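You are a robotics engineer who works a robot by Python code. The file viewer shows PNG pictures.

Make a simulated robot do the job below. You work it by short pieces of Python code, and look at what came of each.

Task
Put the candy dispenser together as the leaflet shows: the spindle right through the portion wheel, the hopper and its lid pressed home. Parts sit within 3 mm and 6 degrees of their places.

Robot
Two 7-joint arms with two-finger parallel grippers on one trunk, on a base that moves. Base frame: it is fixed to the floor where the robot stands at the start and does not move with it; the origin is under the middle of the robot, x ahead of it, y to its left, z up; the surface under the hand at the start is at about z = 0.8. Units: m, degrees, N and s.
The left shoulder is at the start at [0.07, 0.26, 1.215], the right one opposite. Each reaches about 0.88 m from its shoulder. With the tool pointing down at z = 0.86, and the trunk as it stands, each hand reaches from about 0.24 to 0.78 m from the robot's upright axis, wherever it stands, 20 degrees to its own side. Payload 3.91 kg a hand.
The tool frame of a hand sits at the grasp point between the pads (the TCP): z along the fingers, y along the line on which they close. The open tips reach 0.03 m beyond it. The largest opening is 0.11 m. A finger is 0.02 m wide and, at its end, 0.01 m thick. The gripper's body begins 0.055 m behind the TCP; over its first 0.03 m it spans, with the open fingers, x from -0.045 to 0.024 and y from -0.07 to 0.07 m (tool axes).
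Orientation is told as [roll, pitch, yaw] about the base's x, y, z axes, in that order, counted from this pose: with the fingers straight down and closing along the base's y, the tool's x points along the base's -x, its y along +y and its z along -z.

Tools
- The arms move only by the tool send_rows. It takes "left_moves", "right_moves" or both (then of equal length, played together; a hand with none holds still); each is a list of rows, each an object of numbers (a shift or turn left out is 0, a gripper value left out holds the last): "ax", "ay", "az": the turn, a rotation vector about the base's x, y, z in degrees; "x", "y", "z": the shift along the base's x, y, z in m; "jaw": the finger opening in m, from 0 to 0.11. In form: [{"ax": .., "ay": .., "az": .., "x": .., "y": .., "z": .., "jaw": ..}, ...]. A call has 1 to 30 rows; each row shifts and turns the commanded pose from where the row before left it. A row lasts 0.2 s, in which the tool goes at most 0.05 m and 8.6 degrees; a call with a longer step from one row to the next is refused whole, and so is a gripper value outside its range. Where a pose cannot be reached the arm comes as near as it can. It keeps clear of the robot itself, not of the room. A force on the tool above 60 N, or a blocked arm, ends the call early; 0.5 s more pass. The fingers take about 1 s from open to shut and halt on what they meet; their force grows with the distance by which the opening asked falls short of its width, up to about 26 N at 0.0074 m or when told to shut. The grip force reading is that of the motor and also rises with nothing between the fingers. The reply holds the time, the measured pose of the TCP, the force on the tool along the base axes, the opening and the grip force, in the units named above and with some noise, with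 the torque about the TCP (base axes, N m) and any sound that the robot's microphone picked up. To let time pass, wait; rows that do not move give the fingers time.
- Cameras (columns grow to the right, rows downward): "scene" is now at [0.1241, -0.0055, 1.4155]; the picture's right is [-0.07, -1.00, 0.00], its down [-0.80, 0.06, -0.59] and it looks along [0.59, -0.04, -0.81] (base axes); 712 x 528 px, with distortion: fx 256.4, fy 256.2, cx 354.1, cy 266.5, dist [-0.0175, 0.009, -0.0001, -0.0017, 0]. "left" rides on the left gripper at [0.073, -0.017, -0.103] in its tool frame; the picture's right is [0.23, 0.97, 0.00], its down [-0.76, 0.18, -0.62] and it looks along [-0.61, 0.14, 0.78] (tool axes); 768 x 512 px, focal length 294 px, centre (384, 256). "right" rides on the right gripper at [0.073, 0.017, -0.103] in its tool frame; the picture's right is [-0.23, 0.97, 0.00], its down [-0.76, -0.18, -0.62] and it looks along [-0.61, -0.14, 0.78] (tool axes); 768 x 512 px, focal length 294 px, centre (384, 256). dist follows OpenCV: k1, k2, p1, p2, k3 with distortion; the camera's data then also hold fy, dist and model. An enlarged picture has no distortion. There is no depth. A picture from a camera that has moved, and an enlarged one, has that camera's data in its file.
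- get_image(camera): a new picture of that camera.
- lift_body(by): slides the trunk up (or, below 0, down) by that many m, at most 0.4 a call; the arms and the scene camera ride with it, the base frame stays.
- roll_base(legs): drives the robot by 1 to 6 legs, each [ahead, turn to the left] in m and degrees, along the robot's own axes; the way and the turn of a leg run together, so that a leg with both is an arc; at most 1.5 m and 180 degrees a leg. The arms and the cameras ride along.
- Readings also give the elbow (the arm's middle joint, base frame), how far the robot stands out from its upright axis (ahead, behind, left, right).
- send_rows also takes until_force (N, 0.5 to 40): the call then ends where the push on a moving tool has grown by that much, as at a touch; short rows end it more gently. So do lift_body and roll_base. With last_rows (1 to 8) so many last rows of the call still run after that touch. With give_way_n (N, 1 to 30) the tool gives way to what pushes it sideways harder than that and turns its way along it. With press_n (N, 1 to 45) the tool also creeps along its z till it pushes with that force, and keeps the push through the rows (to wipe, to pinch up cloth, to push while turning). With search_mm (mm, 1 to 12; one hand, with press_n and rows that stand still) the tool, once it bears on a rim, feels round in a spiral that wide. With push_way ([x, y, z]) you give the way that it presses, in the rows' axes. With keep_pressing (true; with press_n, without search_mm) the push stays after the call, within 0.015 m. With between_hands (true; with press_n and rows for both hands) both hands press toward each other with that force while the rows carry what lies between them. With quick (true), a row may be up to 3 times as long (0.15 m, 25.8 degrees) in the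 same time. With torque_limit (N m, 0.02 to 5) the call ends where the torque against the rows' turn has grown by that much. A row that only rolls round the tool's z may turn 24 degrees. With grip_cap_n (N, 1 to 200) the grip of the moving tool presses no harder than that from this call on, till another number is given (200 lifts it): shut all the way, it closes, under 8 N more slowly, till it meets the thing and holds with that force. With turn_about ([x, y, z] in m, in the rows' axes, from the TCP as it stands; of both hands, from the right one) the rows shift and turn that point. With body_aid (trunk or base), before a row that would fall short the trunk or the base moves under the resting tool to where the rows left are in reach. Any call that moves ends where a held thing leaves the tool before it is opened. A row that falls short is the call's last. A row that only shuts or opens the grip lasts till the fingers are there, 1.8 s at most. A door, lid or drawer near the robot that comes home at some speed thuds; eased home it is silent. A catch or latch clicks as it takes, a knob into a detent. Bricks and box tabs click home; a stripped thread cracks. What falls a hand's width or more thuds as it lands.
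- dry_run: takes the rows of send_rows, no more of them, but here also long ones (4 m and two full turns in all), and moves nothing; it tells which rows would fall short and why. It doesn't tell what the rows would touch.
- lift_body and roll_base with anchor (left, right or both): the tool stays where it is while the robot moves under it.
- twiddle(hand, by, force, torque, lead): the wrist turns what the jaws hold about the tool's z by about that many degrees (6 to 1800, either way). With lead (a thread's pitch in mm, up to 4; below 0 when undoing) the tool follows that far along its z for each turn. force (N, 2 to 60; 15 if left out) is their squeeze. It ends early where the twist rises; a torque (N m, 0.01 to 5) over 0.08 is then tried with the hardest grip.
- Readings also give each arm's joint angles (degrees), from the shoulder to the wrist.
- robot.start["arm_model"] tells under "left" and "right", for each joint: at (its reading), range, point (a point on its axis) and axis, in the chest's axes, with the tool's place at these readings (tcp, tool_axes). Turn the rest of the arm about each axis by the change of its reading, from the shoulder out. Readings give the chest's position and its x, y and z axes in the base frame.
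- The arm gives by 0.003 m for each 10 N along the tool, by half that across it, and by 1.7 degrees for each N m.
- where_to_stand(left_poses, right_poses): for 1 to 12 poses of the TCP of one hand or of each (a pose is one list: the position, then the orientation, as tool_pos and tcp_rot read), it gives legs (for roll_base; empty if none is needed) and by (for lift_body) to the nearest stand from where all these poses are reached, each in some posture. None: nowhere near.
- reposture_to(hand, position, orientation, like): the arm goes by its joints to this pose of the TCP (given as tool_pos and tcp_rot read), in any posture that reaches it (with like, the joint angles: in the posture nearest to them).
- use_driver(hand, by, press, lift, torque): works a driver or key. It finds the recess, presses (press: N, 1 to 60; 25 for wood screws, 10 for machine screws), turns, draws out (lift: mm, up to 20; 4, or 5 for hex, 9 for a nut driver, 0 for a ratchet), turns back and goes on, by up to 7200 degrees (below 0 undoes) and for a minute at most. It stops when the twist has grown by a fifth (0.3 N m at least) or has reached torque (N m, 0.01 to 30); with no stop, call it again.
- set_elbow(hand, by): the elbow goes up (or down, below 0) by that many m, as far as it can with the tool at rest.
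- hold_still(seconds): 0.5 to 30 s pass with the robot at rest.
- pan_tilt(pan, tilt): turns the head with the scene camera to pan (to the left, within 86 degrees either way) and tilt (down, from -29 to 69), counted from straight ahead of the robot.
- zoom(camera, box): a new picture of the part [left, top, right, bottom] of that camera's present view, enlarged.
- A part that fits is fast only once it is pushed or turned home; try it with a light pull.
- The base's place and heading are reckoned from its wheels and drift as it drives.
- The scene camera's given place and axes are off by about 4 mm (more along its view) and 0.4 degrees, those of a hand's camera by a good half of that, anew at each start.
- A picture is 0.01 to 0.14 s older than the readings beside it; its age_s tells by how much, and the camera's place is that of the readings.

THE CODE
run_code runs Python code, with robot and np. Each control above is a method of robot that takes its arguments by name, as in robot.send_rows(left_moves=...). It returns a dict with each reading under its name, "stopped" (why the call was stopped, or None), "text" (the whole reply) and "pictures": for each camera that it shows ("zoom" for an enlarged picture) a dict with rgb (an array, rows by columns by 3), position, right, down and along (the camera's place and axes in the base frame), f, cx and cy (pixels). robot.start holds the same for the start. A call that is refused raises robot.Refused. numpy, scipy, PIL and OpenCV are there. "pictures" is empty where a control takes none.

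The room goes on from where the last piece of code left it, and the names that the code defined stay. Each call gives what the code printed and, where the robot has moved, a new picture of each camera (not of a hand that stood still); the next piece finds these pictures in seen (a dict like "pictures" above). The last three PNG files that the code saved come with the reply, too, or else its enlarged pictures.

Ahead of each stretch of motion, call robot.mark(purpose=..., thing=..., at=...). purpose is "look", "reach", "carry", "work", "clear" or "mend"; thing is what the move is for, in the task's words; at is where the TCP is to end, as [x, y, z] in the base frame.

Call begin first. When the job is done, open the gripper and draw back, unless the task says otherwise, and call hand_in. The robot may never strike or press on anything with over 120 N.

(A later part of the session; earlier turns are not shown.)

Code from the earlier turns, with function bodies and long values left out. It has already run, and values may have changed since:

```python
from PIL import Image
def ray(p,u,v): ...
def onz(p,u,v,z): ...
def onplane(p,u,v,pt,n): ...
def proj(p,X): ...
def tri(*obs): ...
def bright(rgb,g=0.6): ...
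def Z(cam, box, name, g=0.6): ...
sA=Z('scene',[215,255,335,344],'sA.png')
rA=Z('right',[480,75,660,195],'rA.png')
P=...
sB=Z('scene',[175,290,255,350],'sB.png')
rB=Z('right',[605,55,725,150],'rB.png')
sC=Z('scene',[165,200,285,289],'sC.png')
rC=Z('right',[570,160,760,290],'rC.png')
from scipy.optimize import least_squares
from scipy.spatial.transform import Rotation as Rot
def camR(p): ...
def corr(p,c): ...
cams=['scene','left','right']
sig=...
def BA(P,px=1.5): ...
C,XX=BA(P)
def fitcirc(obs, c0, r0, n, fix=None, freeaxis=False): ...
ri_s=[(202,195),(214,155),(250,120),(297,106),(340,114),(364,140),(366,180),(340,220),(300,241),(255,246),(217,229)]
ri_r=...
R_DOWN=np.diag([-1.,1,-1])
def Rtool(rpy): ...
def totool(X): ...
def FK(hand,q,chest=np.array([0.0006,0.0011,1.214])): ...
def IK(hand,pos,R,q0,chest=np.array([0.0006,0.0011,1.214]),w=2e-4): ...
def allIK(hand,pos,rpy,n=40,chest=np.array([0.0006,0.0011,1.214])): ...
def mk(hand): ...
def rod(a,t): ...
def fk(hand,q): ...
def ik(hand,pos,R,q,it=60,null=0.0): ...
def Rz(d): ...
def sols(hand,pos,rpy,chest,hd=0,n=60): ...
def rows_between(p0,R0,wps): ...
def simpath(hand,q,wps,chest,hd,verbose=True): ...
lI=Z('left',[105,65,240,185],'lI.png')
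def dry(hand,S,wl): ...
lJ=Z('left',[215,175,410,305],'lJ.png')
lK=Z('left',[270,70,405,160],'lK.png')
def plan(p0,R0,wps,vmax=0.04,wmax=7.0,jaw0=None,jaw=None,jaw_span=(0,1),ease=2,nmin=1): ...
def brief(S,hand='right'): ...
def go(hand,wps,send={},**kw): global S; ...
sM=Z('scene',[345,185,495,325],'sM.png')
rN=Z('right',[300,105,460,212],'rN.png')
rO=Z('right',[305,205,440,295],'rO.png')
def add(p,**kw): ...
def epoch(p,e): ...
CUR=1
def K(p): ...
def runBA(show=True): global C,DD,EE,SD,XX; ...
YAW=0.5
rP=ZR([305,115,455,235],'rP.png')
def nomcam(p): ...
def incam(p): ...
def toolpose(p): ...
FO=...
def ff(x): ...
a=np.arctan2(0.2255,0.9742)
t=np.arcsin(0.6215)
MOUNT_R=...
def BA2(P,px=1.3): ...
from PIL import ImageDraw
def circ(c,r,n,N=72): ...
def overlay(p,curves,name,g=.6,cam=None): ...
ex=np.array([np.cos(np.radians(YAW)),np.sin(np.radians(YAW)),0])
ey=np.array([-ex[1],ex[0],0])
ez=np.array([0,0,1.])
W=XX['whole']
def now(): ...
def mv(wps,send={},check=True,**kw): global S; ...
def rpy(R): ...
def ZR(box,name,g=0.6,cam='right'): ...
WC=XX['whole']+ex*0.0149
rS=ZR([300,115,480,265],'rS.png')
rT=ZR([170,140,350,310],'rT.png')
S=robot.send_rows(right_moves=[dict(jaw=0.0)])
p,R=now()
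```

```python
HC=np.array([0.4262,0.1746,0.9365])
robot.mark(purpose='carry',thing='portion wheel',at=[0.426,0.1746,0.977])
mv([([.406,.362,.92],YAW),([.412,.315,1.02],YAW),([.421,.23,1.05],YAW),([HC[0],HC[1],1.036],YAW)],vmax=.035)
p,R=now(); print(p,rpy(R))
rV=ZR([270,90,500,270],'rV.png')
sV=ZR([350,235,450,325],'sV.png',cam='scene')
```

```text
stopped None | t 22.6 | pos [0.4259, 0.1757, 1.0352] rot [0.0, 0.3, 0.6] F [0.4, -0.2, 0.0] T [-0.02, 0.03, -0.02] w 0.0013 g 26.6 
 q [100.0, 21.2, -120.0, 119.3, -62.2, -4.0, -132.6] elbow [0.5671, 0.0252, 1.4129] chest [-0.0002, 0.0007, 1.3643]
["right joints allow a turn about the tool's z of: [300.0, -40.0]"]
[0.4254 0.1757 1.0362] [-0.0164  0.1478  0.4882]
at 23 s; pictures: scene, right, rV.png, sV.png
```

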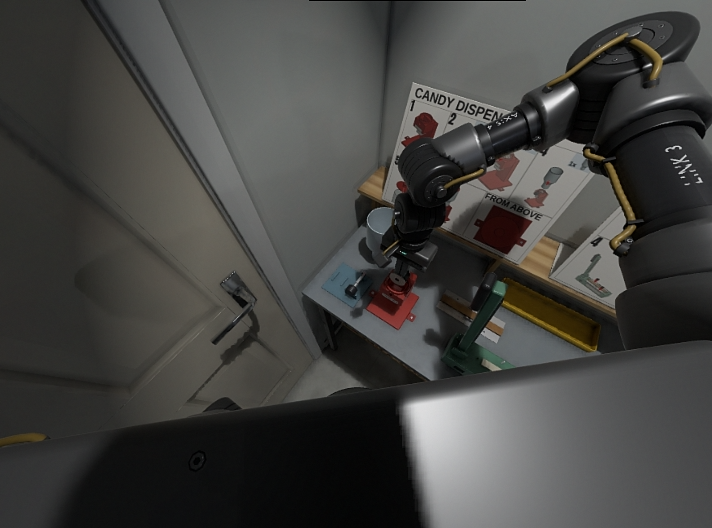

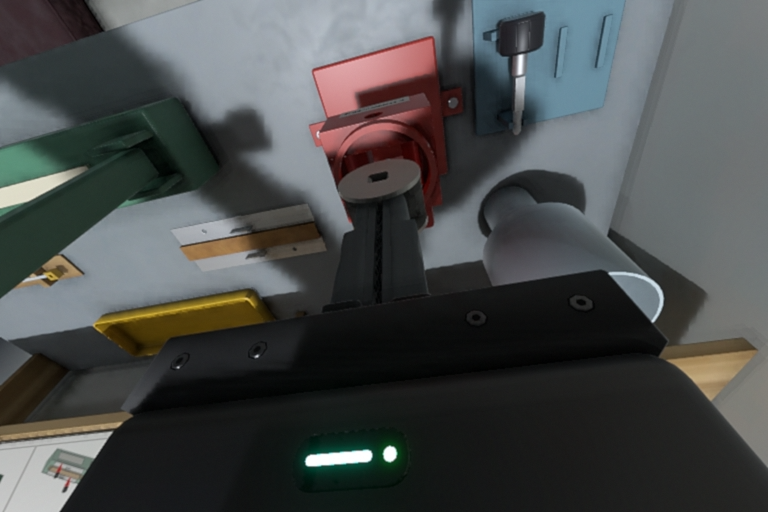

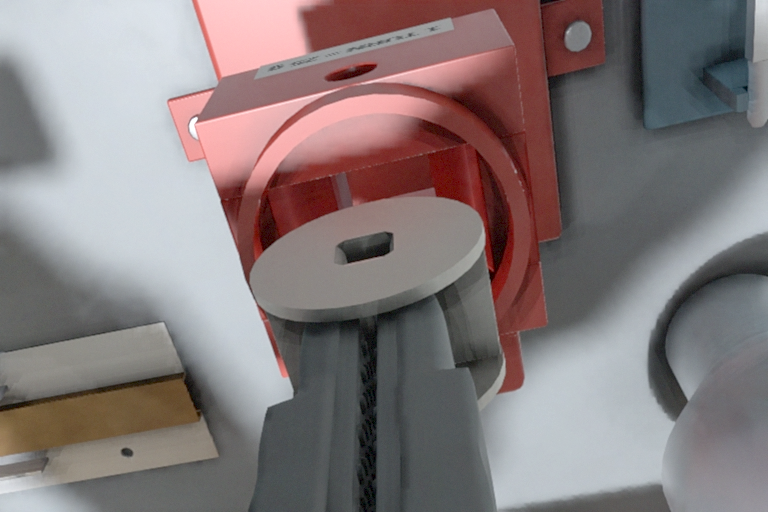

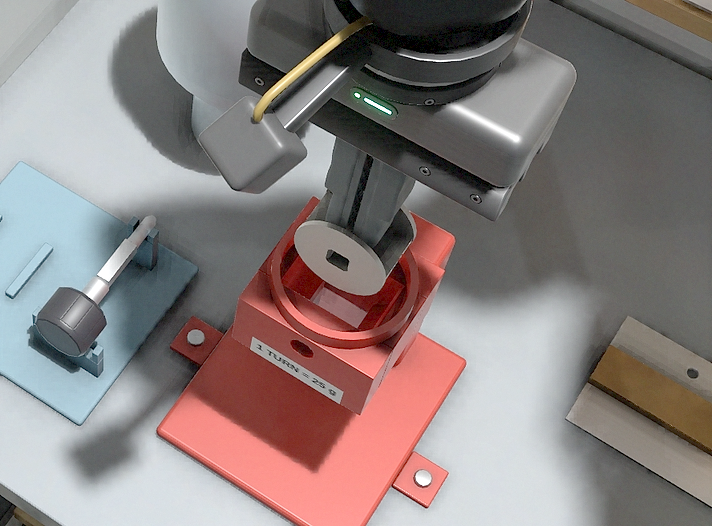

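```python
add(rV,holeF=(350,72),topFL=(515,44),topFR=(197,122),botFL=(493,9),botFR=(222,78),screwL=(578,36),wheld=(365,248))
add(sV,holeF=(302,348),screwL=(196,337),screwR=(424,478),topFL=(237,296),botFR=(362,415),wheld=(338,261),knobF=(58,332),tip2=(153,217))
add(rS,whole=(353,211))
runBA(False)
for k in ('holeF','holeB','topFL','topFR','wheld','whole','cavBL','cavBR'): print(k,XX[k],[round(float(np.linalg.norm(proj(K(p),XX[k])[0]-[u,v])),1) for p,u,v in P[k]])
ZT=0.9478
for uv in [(476,145),(400,159),(330,175),(265,190)]: print('cav front edge',onz(K(rV),*uv,ZT))
for uv in [(261,325),(350,346),(440,365),(224,180),(330,203),(410,221),(240,250)]: print('lI',uv,onz(K(lI),*uv,ZT))
for uv in [(229,155),(360,147),(217,229),(330,223),(222,195),(358,180)]: print('sA',uv,onz(K(sA),*uv,ZT))
for uv in [(236,409),(121,350),(160,282),(260,335),(255,372),(138,318)]: print('rN',uv,onz(K(rN),*uv,ZT))
wv=[(250,277),(262,250),(300,222),(350,204),(410,196),(460,204),(484,228),(470,250),(420,284),(350,304),(290,306),(258,293)]
print(fitcirc([(K(rV),wv)],XX['wheld'],.0217,ex,fix=(2,XX['wheld'][2])))
Wh=XX['wheld']
rect=[HC*[1,1,0]+[0,0,ZT]+ex*a*.016+ey*b*.0238 for a,b in [(1,1),(1,-1),(-1,-1),(-1,1),(1,1)]]
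overlay(rV,[(circ(Wh+ex*d,.0217,ex),'lime') for d in (0,.0298)]+[(rect,'yellow')],'o1.png')
overlay(sV,[(circ(Wh+ex*d,.0217,ex),'lime') for d in (0,.0298)]+[(rect,'yellow')],'o2.png')
print('wheel centre',Wh+ex*.0149,'in tool',R.T@(Wh+ex*.0149-p))
```

```text
finger [0.0099 0.001  0.0295]
scene [-1.8171 -1.7063 -0.2094] [ 0.0166 -0.4436 -0.022 ]
left [-1.5867 -1.5189  5.3484] [ 0.0591  0.0751 -0.0352]
right [-0.5489 -0.7554 -3.7821] [-0.1018  0.1379 -0.0497]
{0: (array([-0.4499,  0.5987]), np.float64(0.4383379986933312))}
holeF [0.3935 0.1752 0.936 ] [1.2, 0.6, 1.0, 0.1, 0.4, 0.6, 1.2, 1.0, 1.1, 0.3]
holeB [0.4432 0.1755 0.9362] [0.5, 0.5, 0.6, 0.6, 0.7, 0.5, 0.8, 0.4]
topFL [0.3934 0.2109 0.9475] [1.9, 0.9, 0.8, 0.6, 1.0, 1.8, 1.8, 1.3, 1.5, 1.6]
topFR [0.3938 0.1397 0.9473] [0.5, 0.9, 1.1, 1.2, 2.2]
wheld [0.4118 0.1751 0.9923] [0.3, 0.7]
whole [0.3914 0.365  0.8283] [1.1, 0.2, 0.4, 0.8, 0.7, 0.3, 2.2, 0.3, 0.3, 0.7]
cavBL [0.4422 0.1994 0.9496] [2.4, 1.1, 1.2, 1.2]
cavBR [0.4424 0.1519 0.949 ] [0.8, 0.3, 0.4, 0.2]
cav front edge [0.4119 0.2001 0.9478]
cav front edge [0.4113 0.1827 0.9478]
cav front edge [0.4114 0.1662 0.9478]
cav front edge [0.4115 0.1505 0.9478]
lI (261, 325) [0.4429 0.151  0.9478]
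lI (350, 346) [0.4433 0.1701 0.9478]
lI (440, 365) [0.443  0.1899 0.9478]
lI (224, 180) [0.4112 0.1511 0.9478]
lI (330, 203) [0.4108 0.1725 0.9478]
lI (410, 221) [0.4106 0.1889 0.9478]
lI (240, 250) [0.4261 0.1507 0.9478]
sA (229, 155) [0.4428 0.2002 0.9478]
sA (360, 147) [0.4432 0.1521 0.9478]
sA (217, 229) [0.4112 0.1992 0.9478]
sA (330, 223) [0.411  0.159  0.9478]
sA (222, 195) [0.4255 0.1998 0.9478]
sA (358, 180) [0.4287 0.1511 0.9478]
rN (236, 409) [0.4429 0.2001 0.9478]
rN (121, 350) [0.443  0.152  0.9478]
rN (160, 282) [0.4116 0.1539 0.9478]
rN (260, 335) [0.4113 0.1945 0.9478]
rN (255, 372) [0.4255 0.1996 0.9478]
rN (138, 318) [0.4282 0.1524 0.9478]
(array([0.4113, 0.1748, 0.9923, 0.0226]), np.float64(0.5608532516515301))
wheel centre [0.4267 0.1752 0.9923] in tool [-0.0014 -0.0004  0.0439]
at 23 s; pictures: o1.png, o2.png
```

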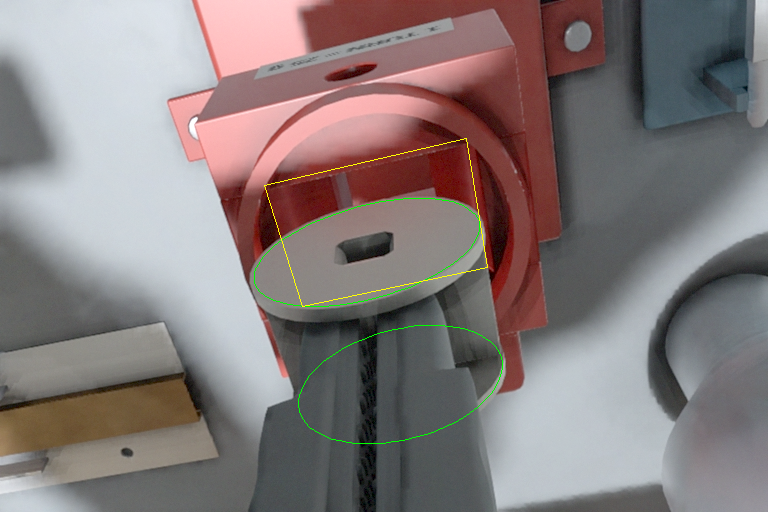

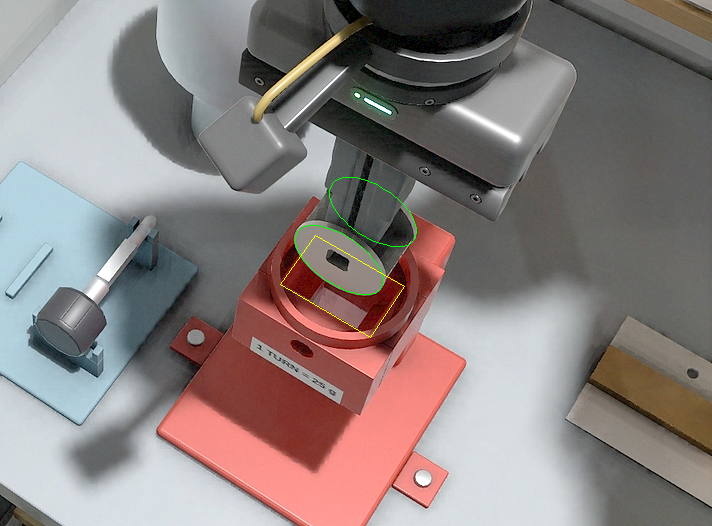

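```python
HC=np.array([0.4271,0.1755,0.9362])
mv([([.4267,.1756,1.018],YAW),([.4267,.1756,.974],YAW)],send=dict(until_force=3),vmax=.005,ease=1)
p,R=now(); print(p,rpy(R))
rW=ZR([250,90,520,270],'rW.png')
sW=ZR([350,235,450,325],'sW.png',cam='scene')
```

```text
stopped stopped in row 14 (right hand): the force on the tool changed by as much as was asked; the commanded pose now lies on the row's line, as far along as the tool got | t 26.1 | pos [0.4278, 0.1749, 0.9759] rot [-0.1, 0.3, 0.6] F [-0.6, -0.4, 1.0] T [-0.05, -0.01, -0.01] w 0.0013 g 25.7 
 q [93.1, 19.9, -123.7, 113.5, -58.3, -9.4, -137.3] elbow [0.5661, 0.036, 1.367] chest [-0.0003, 0.0009, 1.3646]
["right joints allow a turn about the tool's z of: [310.0, -40.0]", "stopped in row 14 (right hand): the force on the tool changed by as much as was asked; the commanded pose now lies on the row's line, as far along as the tool got"]
[0.4266 0.1755 0.9771] [-0.0825  0.1945  0.471 ]
at 26 s; pictures: scene, right, rW.png, sW.png
```

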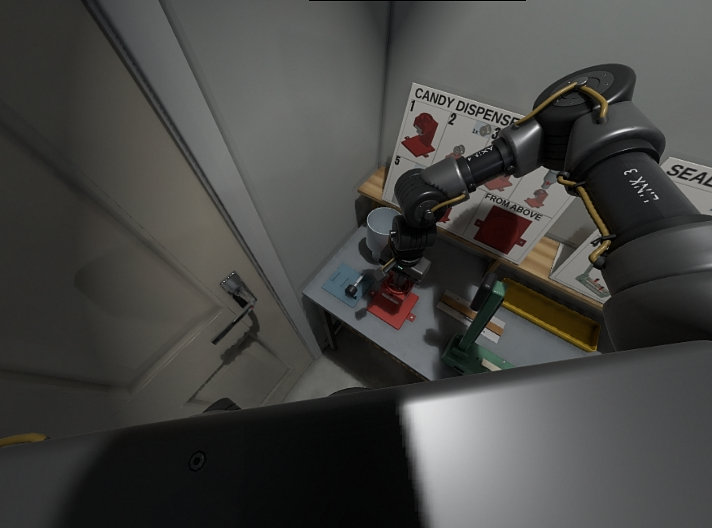

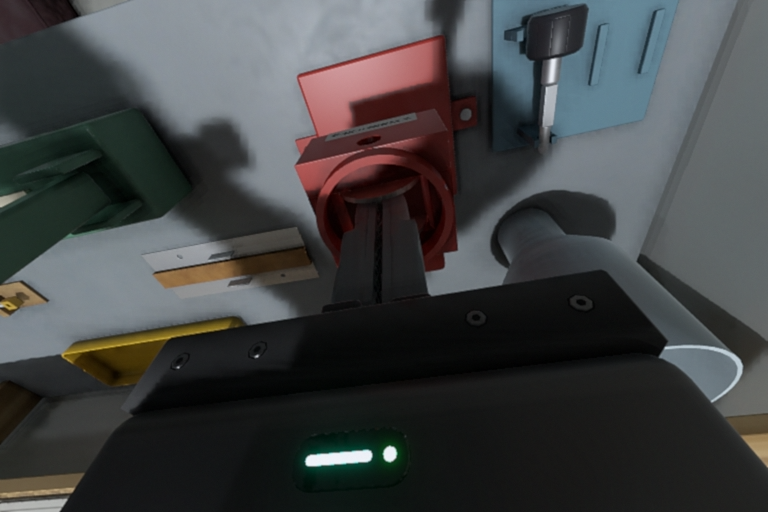

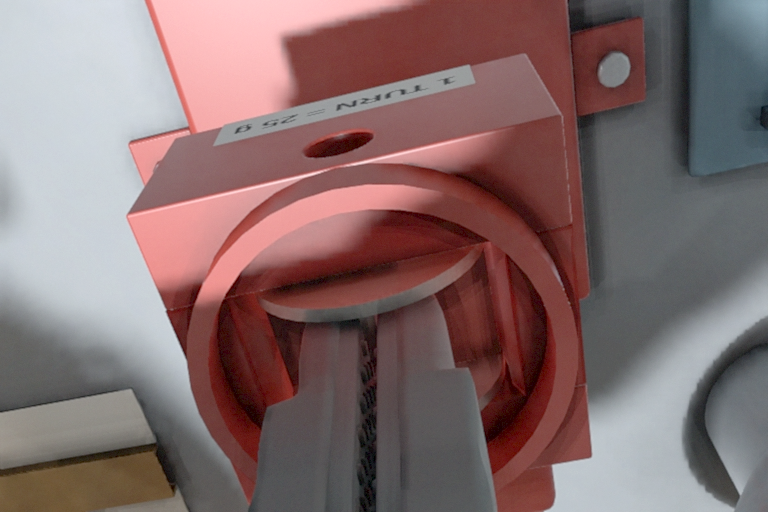

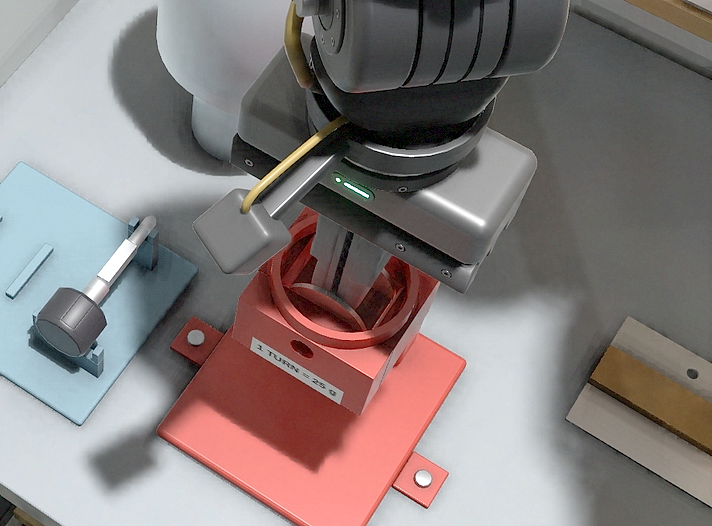

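```python
rX=ZR([470,0,650,165],'rX.png')
print('postL top',tri((K(rT),460,107),(K(lK),376,127),(K(rP),54,93)))
print('postR top',tri((K(sB),490,365),(K(rB),181,165)))
print('shaft top corners')
print(tri((K(rT),403,326),(K(lK),243,272),(K(rB),236,287)))
print(tri((K(rT),441,318),(K(lK),277,279),(K(rB),255,293)))
print(tri((K(rT),466,433),(K(lK),235,397),(K(rB),225,401)))
print(tri((K(rT),499,427),(K(lK),270,402),(K(rB),255,398)))
A0=XX['knobF']; A1=XX['tip2']; ax=(A1-A0)/np.linalg.norm(A1-A0); print(A0,A1,ax,np.linalg.norm(A1-A0))
def ngon(c,r,n,roll,axis=ex):
    u=np.cross(ez,axis);u/=np.linalg.norm(u);v=np.cross(axis,u); t=np.radians(roll)+np.arange(n+1)*2*np.pi/n+np.pi/n
    return c+r*(np.outer(np.cos(t),u)+np.outer(np.sin(t),v))
def spindle(A0,ax,roll=0):
    cv=[(ngon(A0+ax*d,.0172,12,roll,ax),'lime') for d in (.002,.022)]
    cv+=[(circ(A0+ax*d,.0055,ax),'cyan') for d in (.024,.039)]
    q0=ngon(A0+ax*.041,.004*2**.5,4,roll,ax); q1=ngon(A0+ax*.071,.004*2**.5,4,roll,ax)
    cv+=[(q0,'yellow'),(q1,'yellow')]+[([a,b],'yellow') for a,b in zip(q0,q1)]+[([A0+ax*.0917],'red')]
    return cv
overlay(rT,spindle(A0,ax),'o1.png'); overlay(lK,spindle(A0,ax),'o2.png')
```

```text
postL top (array([0.3775, 0.3195, 0.8346]), array([0.3, 0.3, 0.4]))
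postR top (array([0.3823, 0.2853, 0.8219]), array([1.3, 1.3]))
shaft top corners
(array([0.4114, 0.2946, 0.8411]), array([1.6, 0.6, 2.1]))
(array([0.4131, 0.3013, 0.839 ]), array([1.3, 1.3, 0.7]))
(array([0.4385, 0.2964, 0.8452]), array([0.2, 0.2, 0.2]))
(array([0.4384, 0.304 , 0.8454]), array([0.2, 0.7, 0.7]))
[0.3688 0.2995 0.8426] [0.4605 0.3003 0.8415] [ 0.9999  0.0086 -0.0117] 0.09173197381536667
at 26 s; pictures: rX.png, o1.png, o2.png
```

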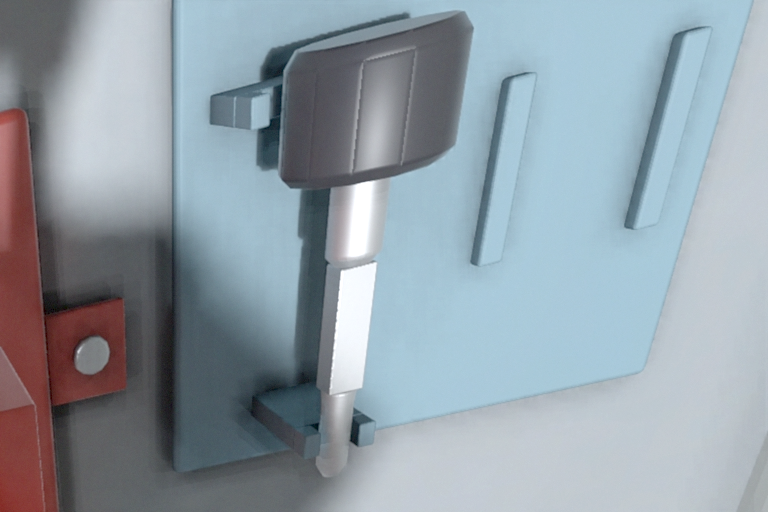

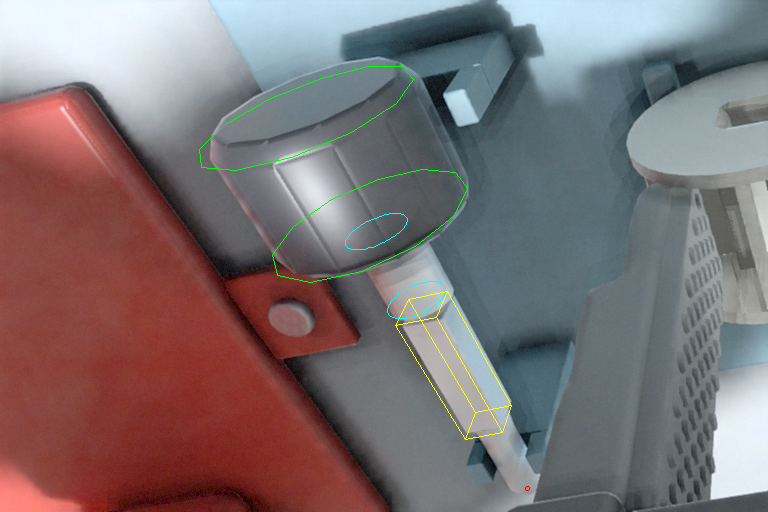

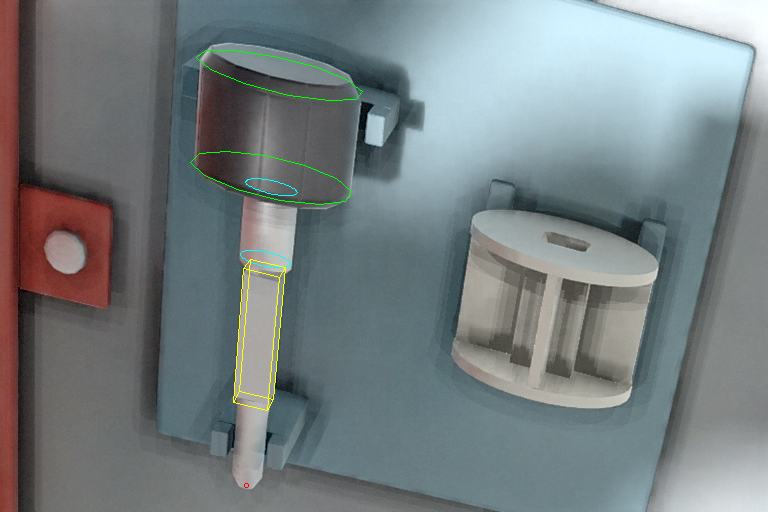

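```python
robot.mark(purpose='clear',thing='portion wheel',at=[0.4266,0.1755,1.005])
S=robot.send_rows(right_moves=[dict(jaw=0.012)]); brief(S)
rY=ZR([250,90,520,270],'rY.png')
KG=np.array([0.3790,0.2997,0.8672])
robot.mark(purpose='reach',thing='spindle',at=list(KG))
mv([([.4266,.1755,1.003],YAW),([.405,.235,1.012],YAW),([.381,.295,.96],YAW),([KG[0],KG[1],.905],YAW)],vmax=.03,jaw0=.012,jaw=.046,jaw_span=(.35,.8))
p,R=now(); print(p,rpy(R))
rZ=ZR([290,110,480,290],'rZ.png')
sZ=ZR([370,255,430,310],'sZ.png',cam='scene')
```

```text
stopped None | t 26.9 | pos [0.4278, 0.175, 0.9758] rot [-0.1, 0.3, 0.6] F [1.1, 0.2, 0.8] T [-0.02, 0.01, -0.01] w 0.0113 g 0.1 
 q [93.1, 19.9, -123.8, 113.5, -58.3, -9.5, -137.3] elbow [0.5661, 0.036, 1.367] chest [-0.0003, 0.001, 1.3647]
["right joints allow a turn about the tool's z of: [310.0, -40.0]"]
stopped None | t 29.3 | pos [0.3814, 0.3005, 0.9037] rot [-0.4, 0.1, 0.7] F [-0.2, 0.4, 0.2] T [0.01, -0.01, 0.0] w 0.0463 g 0.1 
 q [83.2, -0.4, -123.8, 82.5, -55.9, -2.3, -143.1] elbow [0.48, 0.135, 1.3061] chest [0.0012, 0.0004, 1.3651]
["right joints allow a turn about the tool's z of: [330.0, -40.0]"]
[0.3825 0.3    0.9044] [-0.3532  0.0231  0.5644]
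at 29 s; pictures: scene, right, rY.png, rZ.png, sZ.png
```

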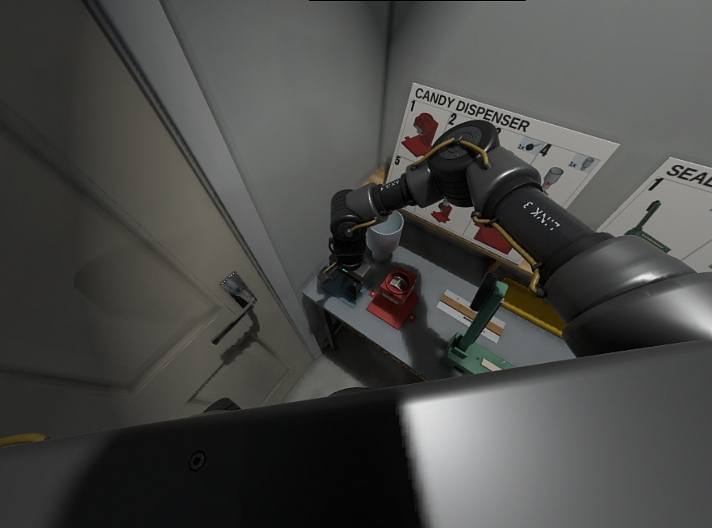

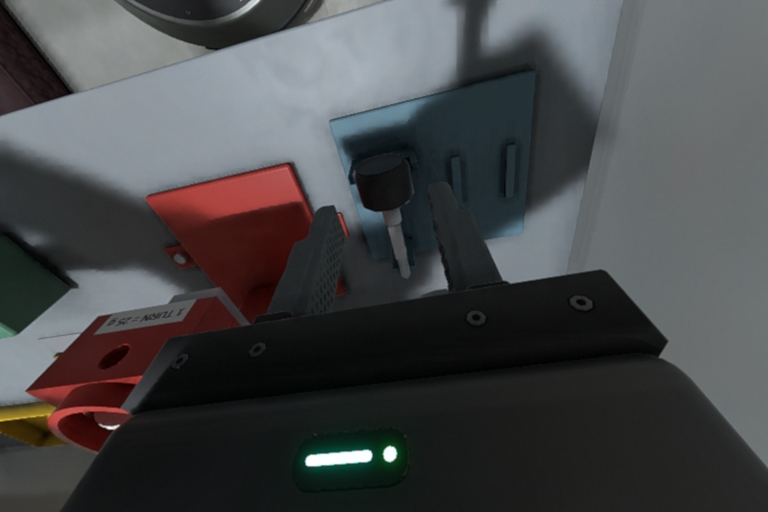

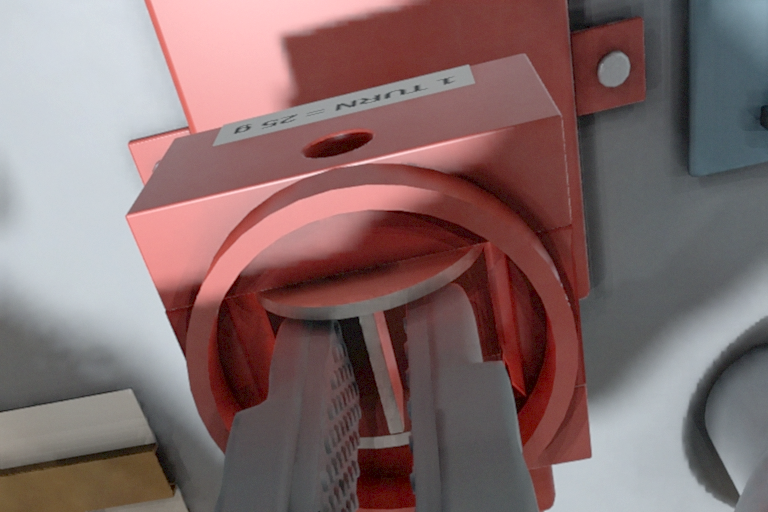

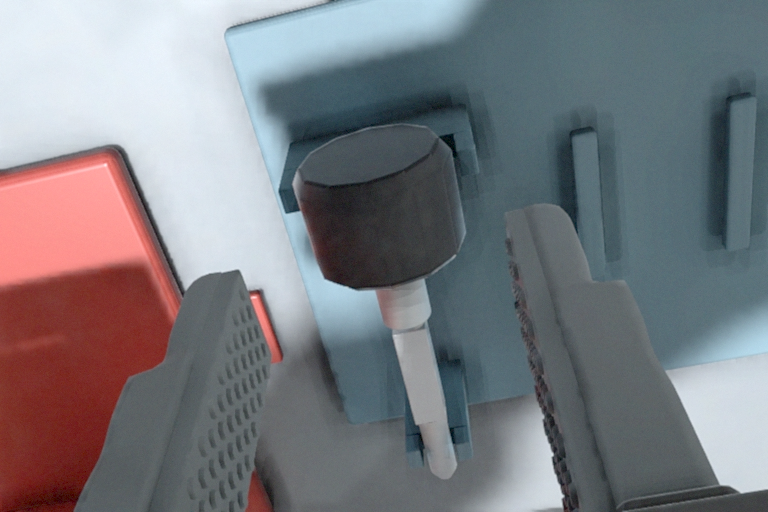

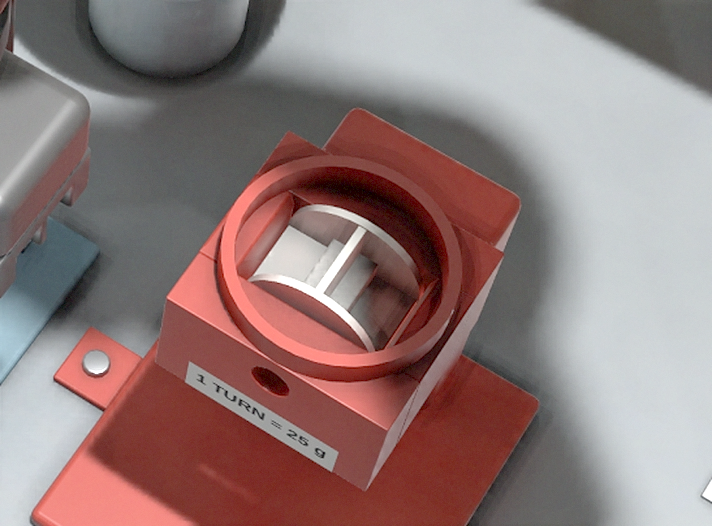

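```python
for nm,uv in [('knobF',(367,154)),('tip2',(445,476)),('trayNR',(226,30))]: print(nm,proj(K(rZ),XX[nm])[0],uv, onz(K(rZ),*uv,XX[nm][2])-XX[nm])
print('vane in housing',[onz(K(sZ),*uv,0.9355+.0215) for uv in [(361,229),(320,290)]], [onz(K(rY),*uv,0.9355+.0215) for uv in [(395,433),(366,315)]])
print('holeF',proj(K(sZ),XX['holeF']),proj(K(rY),XX['holeF']))
overlay(rZ,spindle(A0,ax),'o1.png')
```

```text
knobF [366.6681 151.9499] (367, 154) [ 0.0004 -0.      0.    ]
tip2 [445.301  472.4581] (445, 476) [ 0.0013 -0.0003  0.    ]
trayNR [225.8401  28.1415] (226, 30) [ 0.0004 -0.0001  0.    ]
vane in housing [array([0.4393, 0.1751, 0.957 ]), array([0.4158, 0.1746, 0.957 ])] [array([0.4395, 0.1751, 0.957 ]), array([0.4148, 0.1754, 0.957 ])]
holeF [[268.2641 380.539 ]] [[338.7529 147.7   ]]
at 29 s; pictures: o1.png
```

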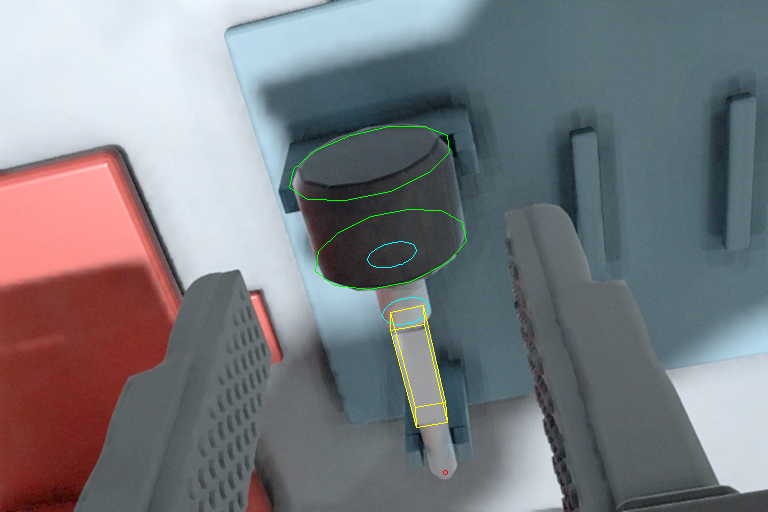

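```python
mv([([0.3800,0.2999,.8676],[0,0,YAW])],send=dict(until_force=4),vmax=.012,ease=1)
p,R=now(); print(p,rpy(R))
if S['stopped'] is None and abs(p[0]-.380)<.003 and abs(p[2]-.8675)<.002:
    S=robot.send_rows(right_moves=[dict(jaw=0.0)]); brief(S)
    p,R=now(); print(p,rpy(R))
r1=ZR([290,130,480,330],'r1.png')
```

```text
stopped None | t 31.1 | pos [0.3783, 0.298, 0.8675] rot [0.4, -0.1, 0.7] F [0.6, -0.2, 0.1] T [0.0, -0.02, 0.02] w 0.0463 g 0.1 
 q [79.0, -1.4, -125.8, 78.2, -52.9, -4.2, -145.4] elbow [0.4699, 0.1372, 1.276] chest [0.0012, 0.0002, 1.3651]
["right joints allow a turn about the tool's z of: [340.0, -40.0]"]
[0.379  0.2988 0.8674] [ 0.3238 -0.1109  0.4453]
stopped None | t 32.1 | pos [0.3785, 0.2982, 0.8676] rot [0.4, -0.1, 0.7] F [-0.8, 0.0, 0.2] T [0.0, 0.03, 0.01] w 0.0327 g 25.9 
 q [79.0, -1.4, -125.8, 78.1, -52.9, -4.1, -145.5] elbow [0.4699, 0.1372, 1.276] chest [0.0012, 0.0001, 1.3651]
["right joints allow a turn about the tool's z of: [340.0, -40.0]"]
[0.3792 0.299  0.8673] [ 0.3289 -0.1116  0.447 ]
at 32 s; pictures: scene, right, r1.png
```

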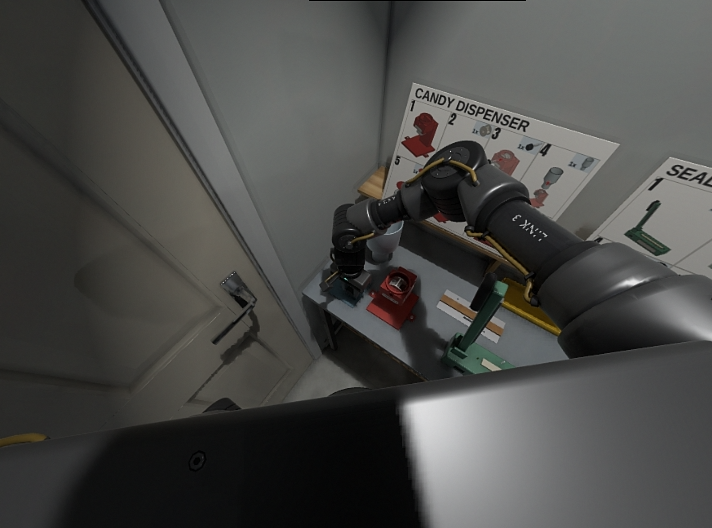

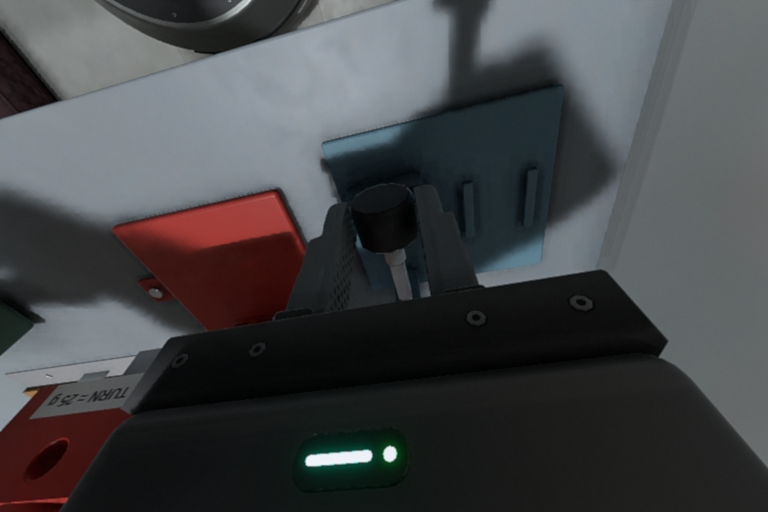

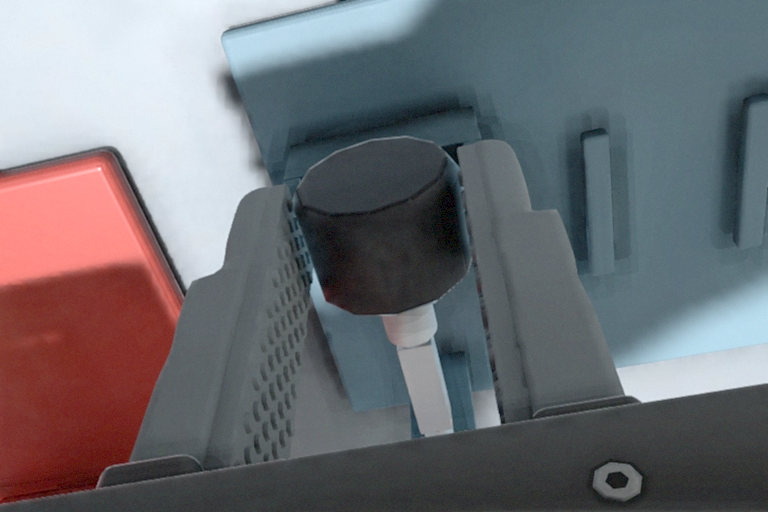

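```python
pg,Rg=now()
SP0=Rg.T@(np.array([A0[0],pg[1]+0.0001,A0[2]])-pg); SPax=Rg.T@ax
print(SP0,SPax)
robot.mark(purpose='carry',thing='spindle',at=[0.303,0.1746,0.961])
ORI=[0,-0.6,0.45]
mv([([.378,.299,.895],[0.2,-.2,YAW]),([.33,.275,.94],ORI),([.303,.215,.96],ORI),([.303,.1746,.9612],ORI)],vmax=.028)
p,R=now(); print(p,rpy(R)); print('knob',p+R@SP0,'tip',p+R@(SP0+SPax*.0917))
r2=ZR([290,130,480,330],'r2.png')
s2=ZR([340,265,430,333],'s2.png',cam='scene')
```

```text
[0.0105 0.     0.0248] [-0.9999  0.0007  0.0136]
stopped None | t 34.6 | pos [0.3011, 0.1756, 0.9618] rot [0.0, -0.3, 0.6] F [-0.8, -0.2, -0.7] T [0.0, 0.01, 0.02] w 0.0327 g 25.4 
 q [87.9, 3.4, -121.7, 121.6, -63.4, -18.0, -112.6] elbow [0.5013, 0.1229, 1.334] chest [0.0013, 0.0002, 1.3651]
["right joints allow a turn about the tool's z of: [280.0, -60.0]"]
[0.3008 0.1747 0.9621] [-0.0764 -0.4145  0.4191]
knob [0.2904 0.1746 0.9372] tip [0.3821 0.1754 0.9366]
at 35 s; pictures: scene, right, r2.png, s2.png
```

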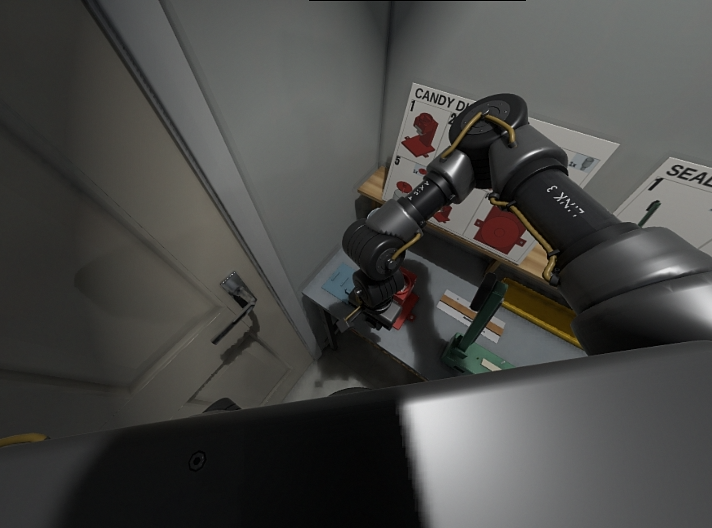

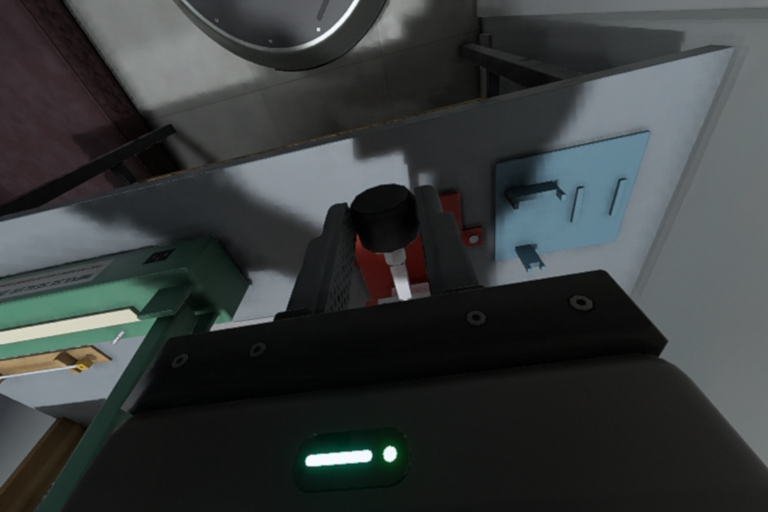

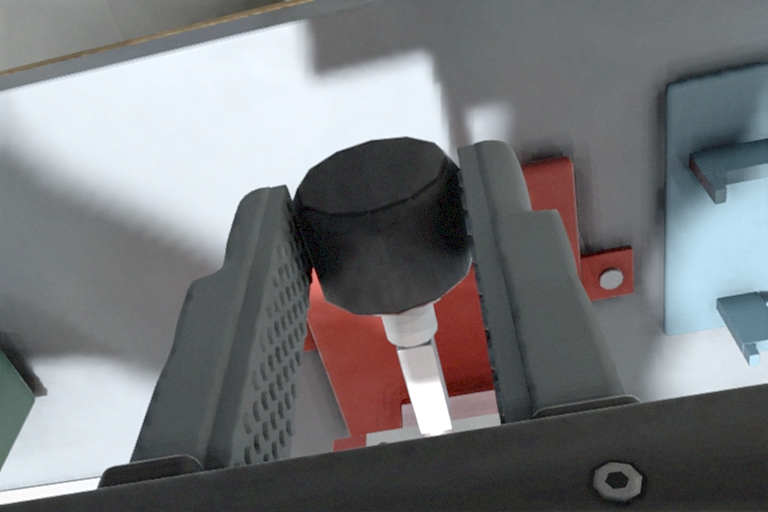

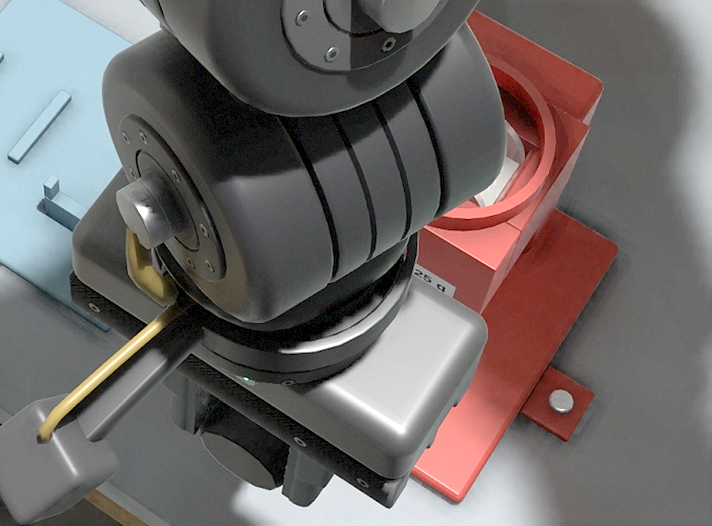

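```python
print(onz(K(r2),611,279,XX['screwL'][2])-XX['screwL'])
robot.mark(purpose='work',thing='spindle',at=[0.380,0.1752,0.961])
mv([([.3825,.1752,.9613],None)],send=dict(until_force=6),vmax=.004,ease=1)
p,R=now(); print(p,rpy(R)); print('knob',p+R@SP0,'tip',p+R@(SP0+SPax*.0917))
r3=ZR([290,130,480,330],'r3.png')
s3=ZR([355,255,445,323],'s3.png',cam='scene')
```

```text
[-0.0002 -0.0009  0.    ]
stopped stopped in row 22 (right hand): the force on the tool changed by as much as was asked; the commanded pose now lies on the row's line, as far along as the tool got | t 39.8 | pos [0.3787, 0.1751, 0.9627] rot [0.0, -0.1, 0.5] F [-2.5, -0.5, -1.1] T [-0.05, 0.12, -0.04] w 0.0327 g 26.2 
 q [89.7, 14.5, -122.7, 116.6, -60.3, -14.3, -128.8] elbow [0.5494, 0.0635, 1.347] chest [-0.0002, 0.0, 1.3659]
["right joints allow a turn about the tool's z of: [300.0, -40.0]", "stopped in row 22 (right hand): the force on the tool changed by as much as was asked; the commanded pose now lies on the row's line, as far along as the tool got"]
[0.3804 0.1756 0.9619] [-0.1024 -0.2167  0.3427]
knob [0.37   0.1755 0.9371] tip [0.4617 0.1761 0.9362]
at 40 s; pictures: scene, right, r3.png, s3.png
```

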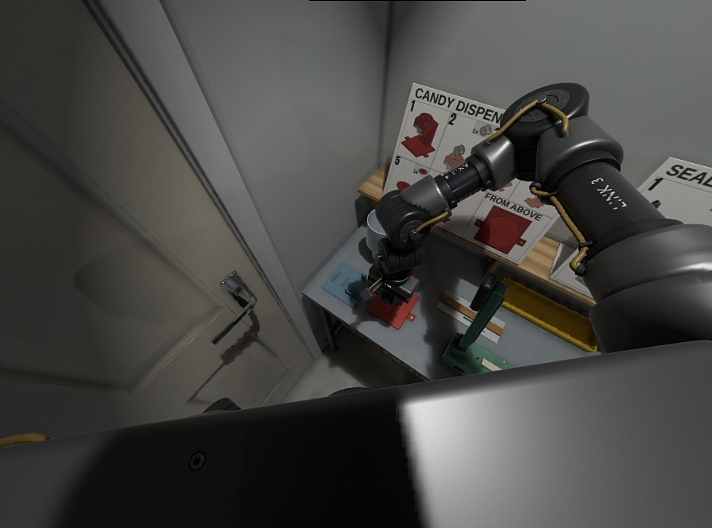

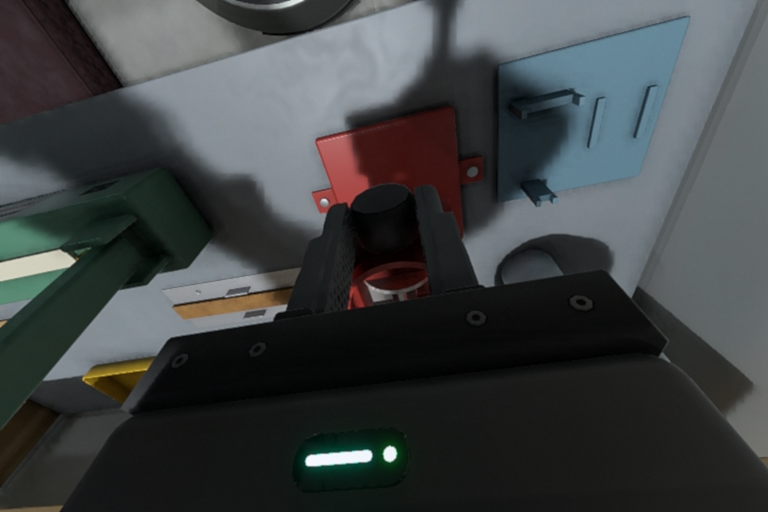

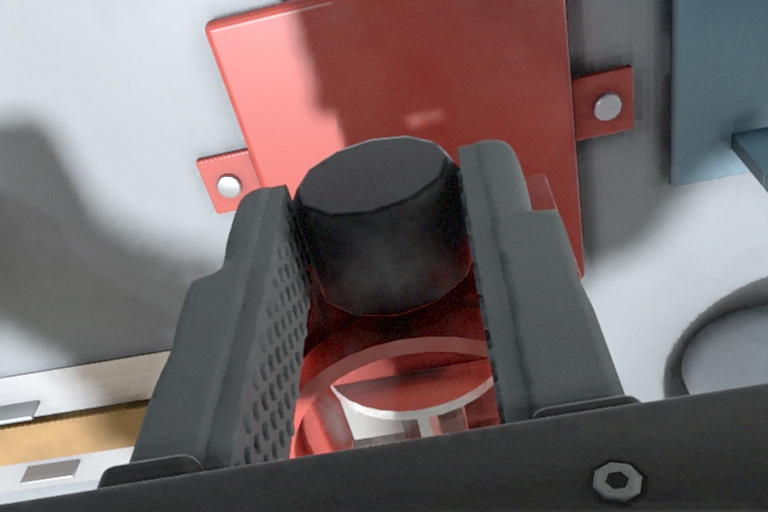

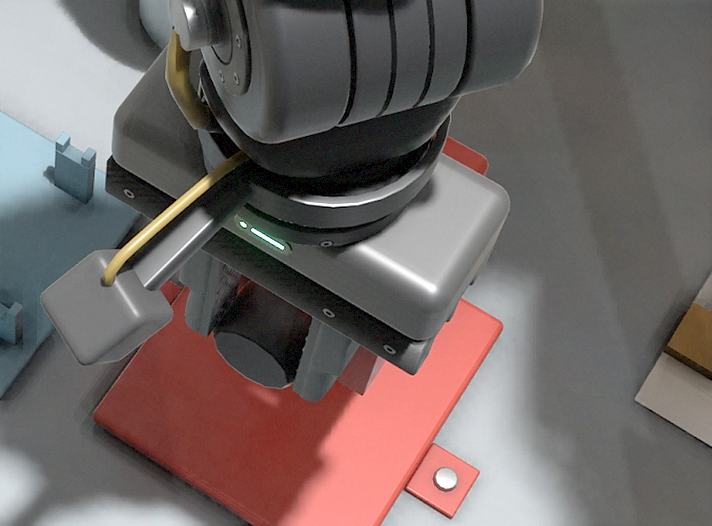

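```python
S=robot.send_rows(right_moves=[dict(x=.0015)]*4,until_force=14); brief(S)
p,R=now(); print(p,rpy(R)); print('knob',p+R@SP0,'tip',p+R@(SP0+SPax*.0917))
r4=ZR([290,130,480,330],'r4.png')
```

```text
stopped None | t 40.8 | pos [0.3789, 0.1751, 0.9628] rot [-0.3, 0.4, 0.6] F [-14.3, -1.5, -2.3] T [-0.01, 0.23, -0.04] w 0.0327 g 25.6 
 q [89.6, 15.1, -122.6, 116.2, -59.9, -13.7, -129.8] elbow [0.5529, 0.0622, 1.3442] chest [-0.0021, -0.0004, 1.3645]
["right joints allow a turn about the tool's z of: [300.0, -40.0]"]
[0.3786 0.1744 0.9632] [-0.2072  0.213   0.5206]
knob [0.368  0.1742 0.9385] tip [0.4596 0.1751 0.9369]
at 41 s; pictures: scene, r4.png
```

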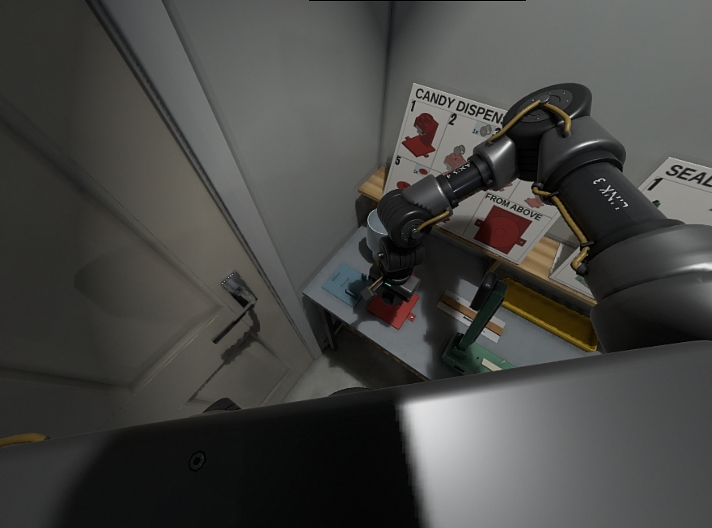

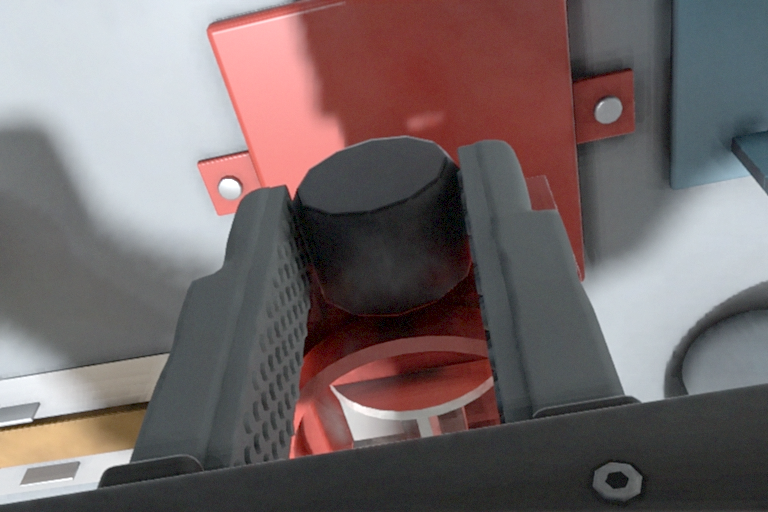

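```python
from scipy.ndimage import map_coordinates, gaussian_filter
def ridge(p,c,r,n=ez,half=.004,N=120,thr=12):
    q=K(p); g=gaussian_filter(p['rgb'].astype(float).mean(2),.8); out=[]
    cs=circ(c,1.0,n,N)[:-1]-c; rr=r+np.linspace(-half,half,81)
    for d in cs:
        uv=proj(q,c+np.outer(rr,d))
        if uv.min()<2 or uv[:,0].max()>g.shape[1]-3 or uv[:,1].max()>g.shape[0]-3: continue
        v=map_coordinates(g,[uv[:,1],uv[:,0]],order=1); base=max(v[:8].mean(),v[-8:].mean()); 
        if v.max()-base<thr: continue
        m=v>(v.max()+base)/2; out.append(tuple(uv[m].mean(0)))
    return out
c=np.array([.565,.306,.992]); r_=.053
for it in range(3):
    obs=[(K(p),ridge(p,c,r_,half=.006 if it==0 else .004)) for p in (sC,rC,lJ,rO,sM)]
    x,e=fitcirc(obs,c,r_,ez); c,r_=x[:3],x[3]; print(x,e,[len(o[1]) for o in obs])
HOP=c.copy(); HOPr=r_
def hopper(c,top,rn=.0285,hn=.045,hc=.085,H=.19):
    b=np.array([c[0],c[1],top-H]); return [(circ(b+ez*h,rr,ez),'lime') for h,rr in [(0,rn),(hn,rn),(hc,.054),(H,.0543),(H,.0517)]]
overlay(rO,hopper(c,c[2]),'o1.png'); overlay(lJ,hopper(c,c[2]),'o2.png')
ri=[(K(rW),[(216,330),(232,283),(275,240),(330,215),(385,210),(440,220),(495,250),(535,295),(548,345),(540,400),(510,445),(218,375),(232,410)]),(K(sA),ri_s),(K(rA),ri_r),
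    (K(sZ),[(235,245),(250,205),(290,175),(340,167),(395,182),(435,218),(449,265),(435,315),(395,350),(340,356),(285,338),(248,300)]),
    (K(lI),[(181,225),(192,175),(225,147),(270,139),(330,153),(390,190),(445,245),(474,300),(477,360),(450,410),(400,427),(330,412),(260,370),(205,300)])]
x,e=fitcirc(ri,[.427,.175,.9615],.029,ez); print('ring',x,e); RING=x
overlay(rW,[(circ(RING[:3],RING[3],ez),'lime'),(circ(RING[:3]*[1,1,0]+ez*ZT,RING[3],ez),'cyan')],'o3.png')
```

```text
[0.5669 0.3075 0.9898 0.0526] 0.8303442167651567 [109, 113, 72, 120, 120]
[0.5669 0.3074 0.9898 0.0526] 0.8297917911834355 [109, 114, 73, 120, 120]
[0.5669 0.3074 0.9898 0.0526] 0.8303981173919722 [109, 114, 73, 120, 120]
ring [0.4273 0.175  0.9569 0.0299] 0.704293574909311
at 41 s; pictures: o1.png, o2.png, o3.png
```

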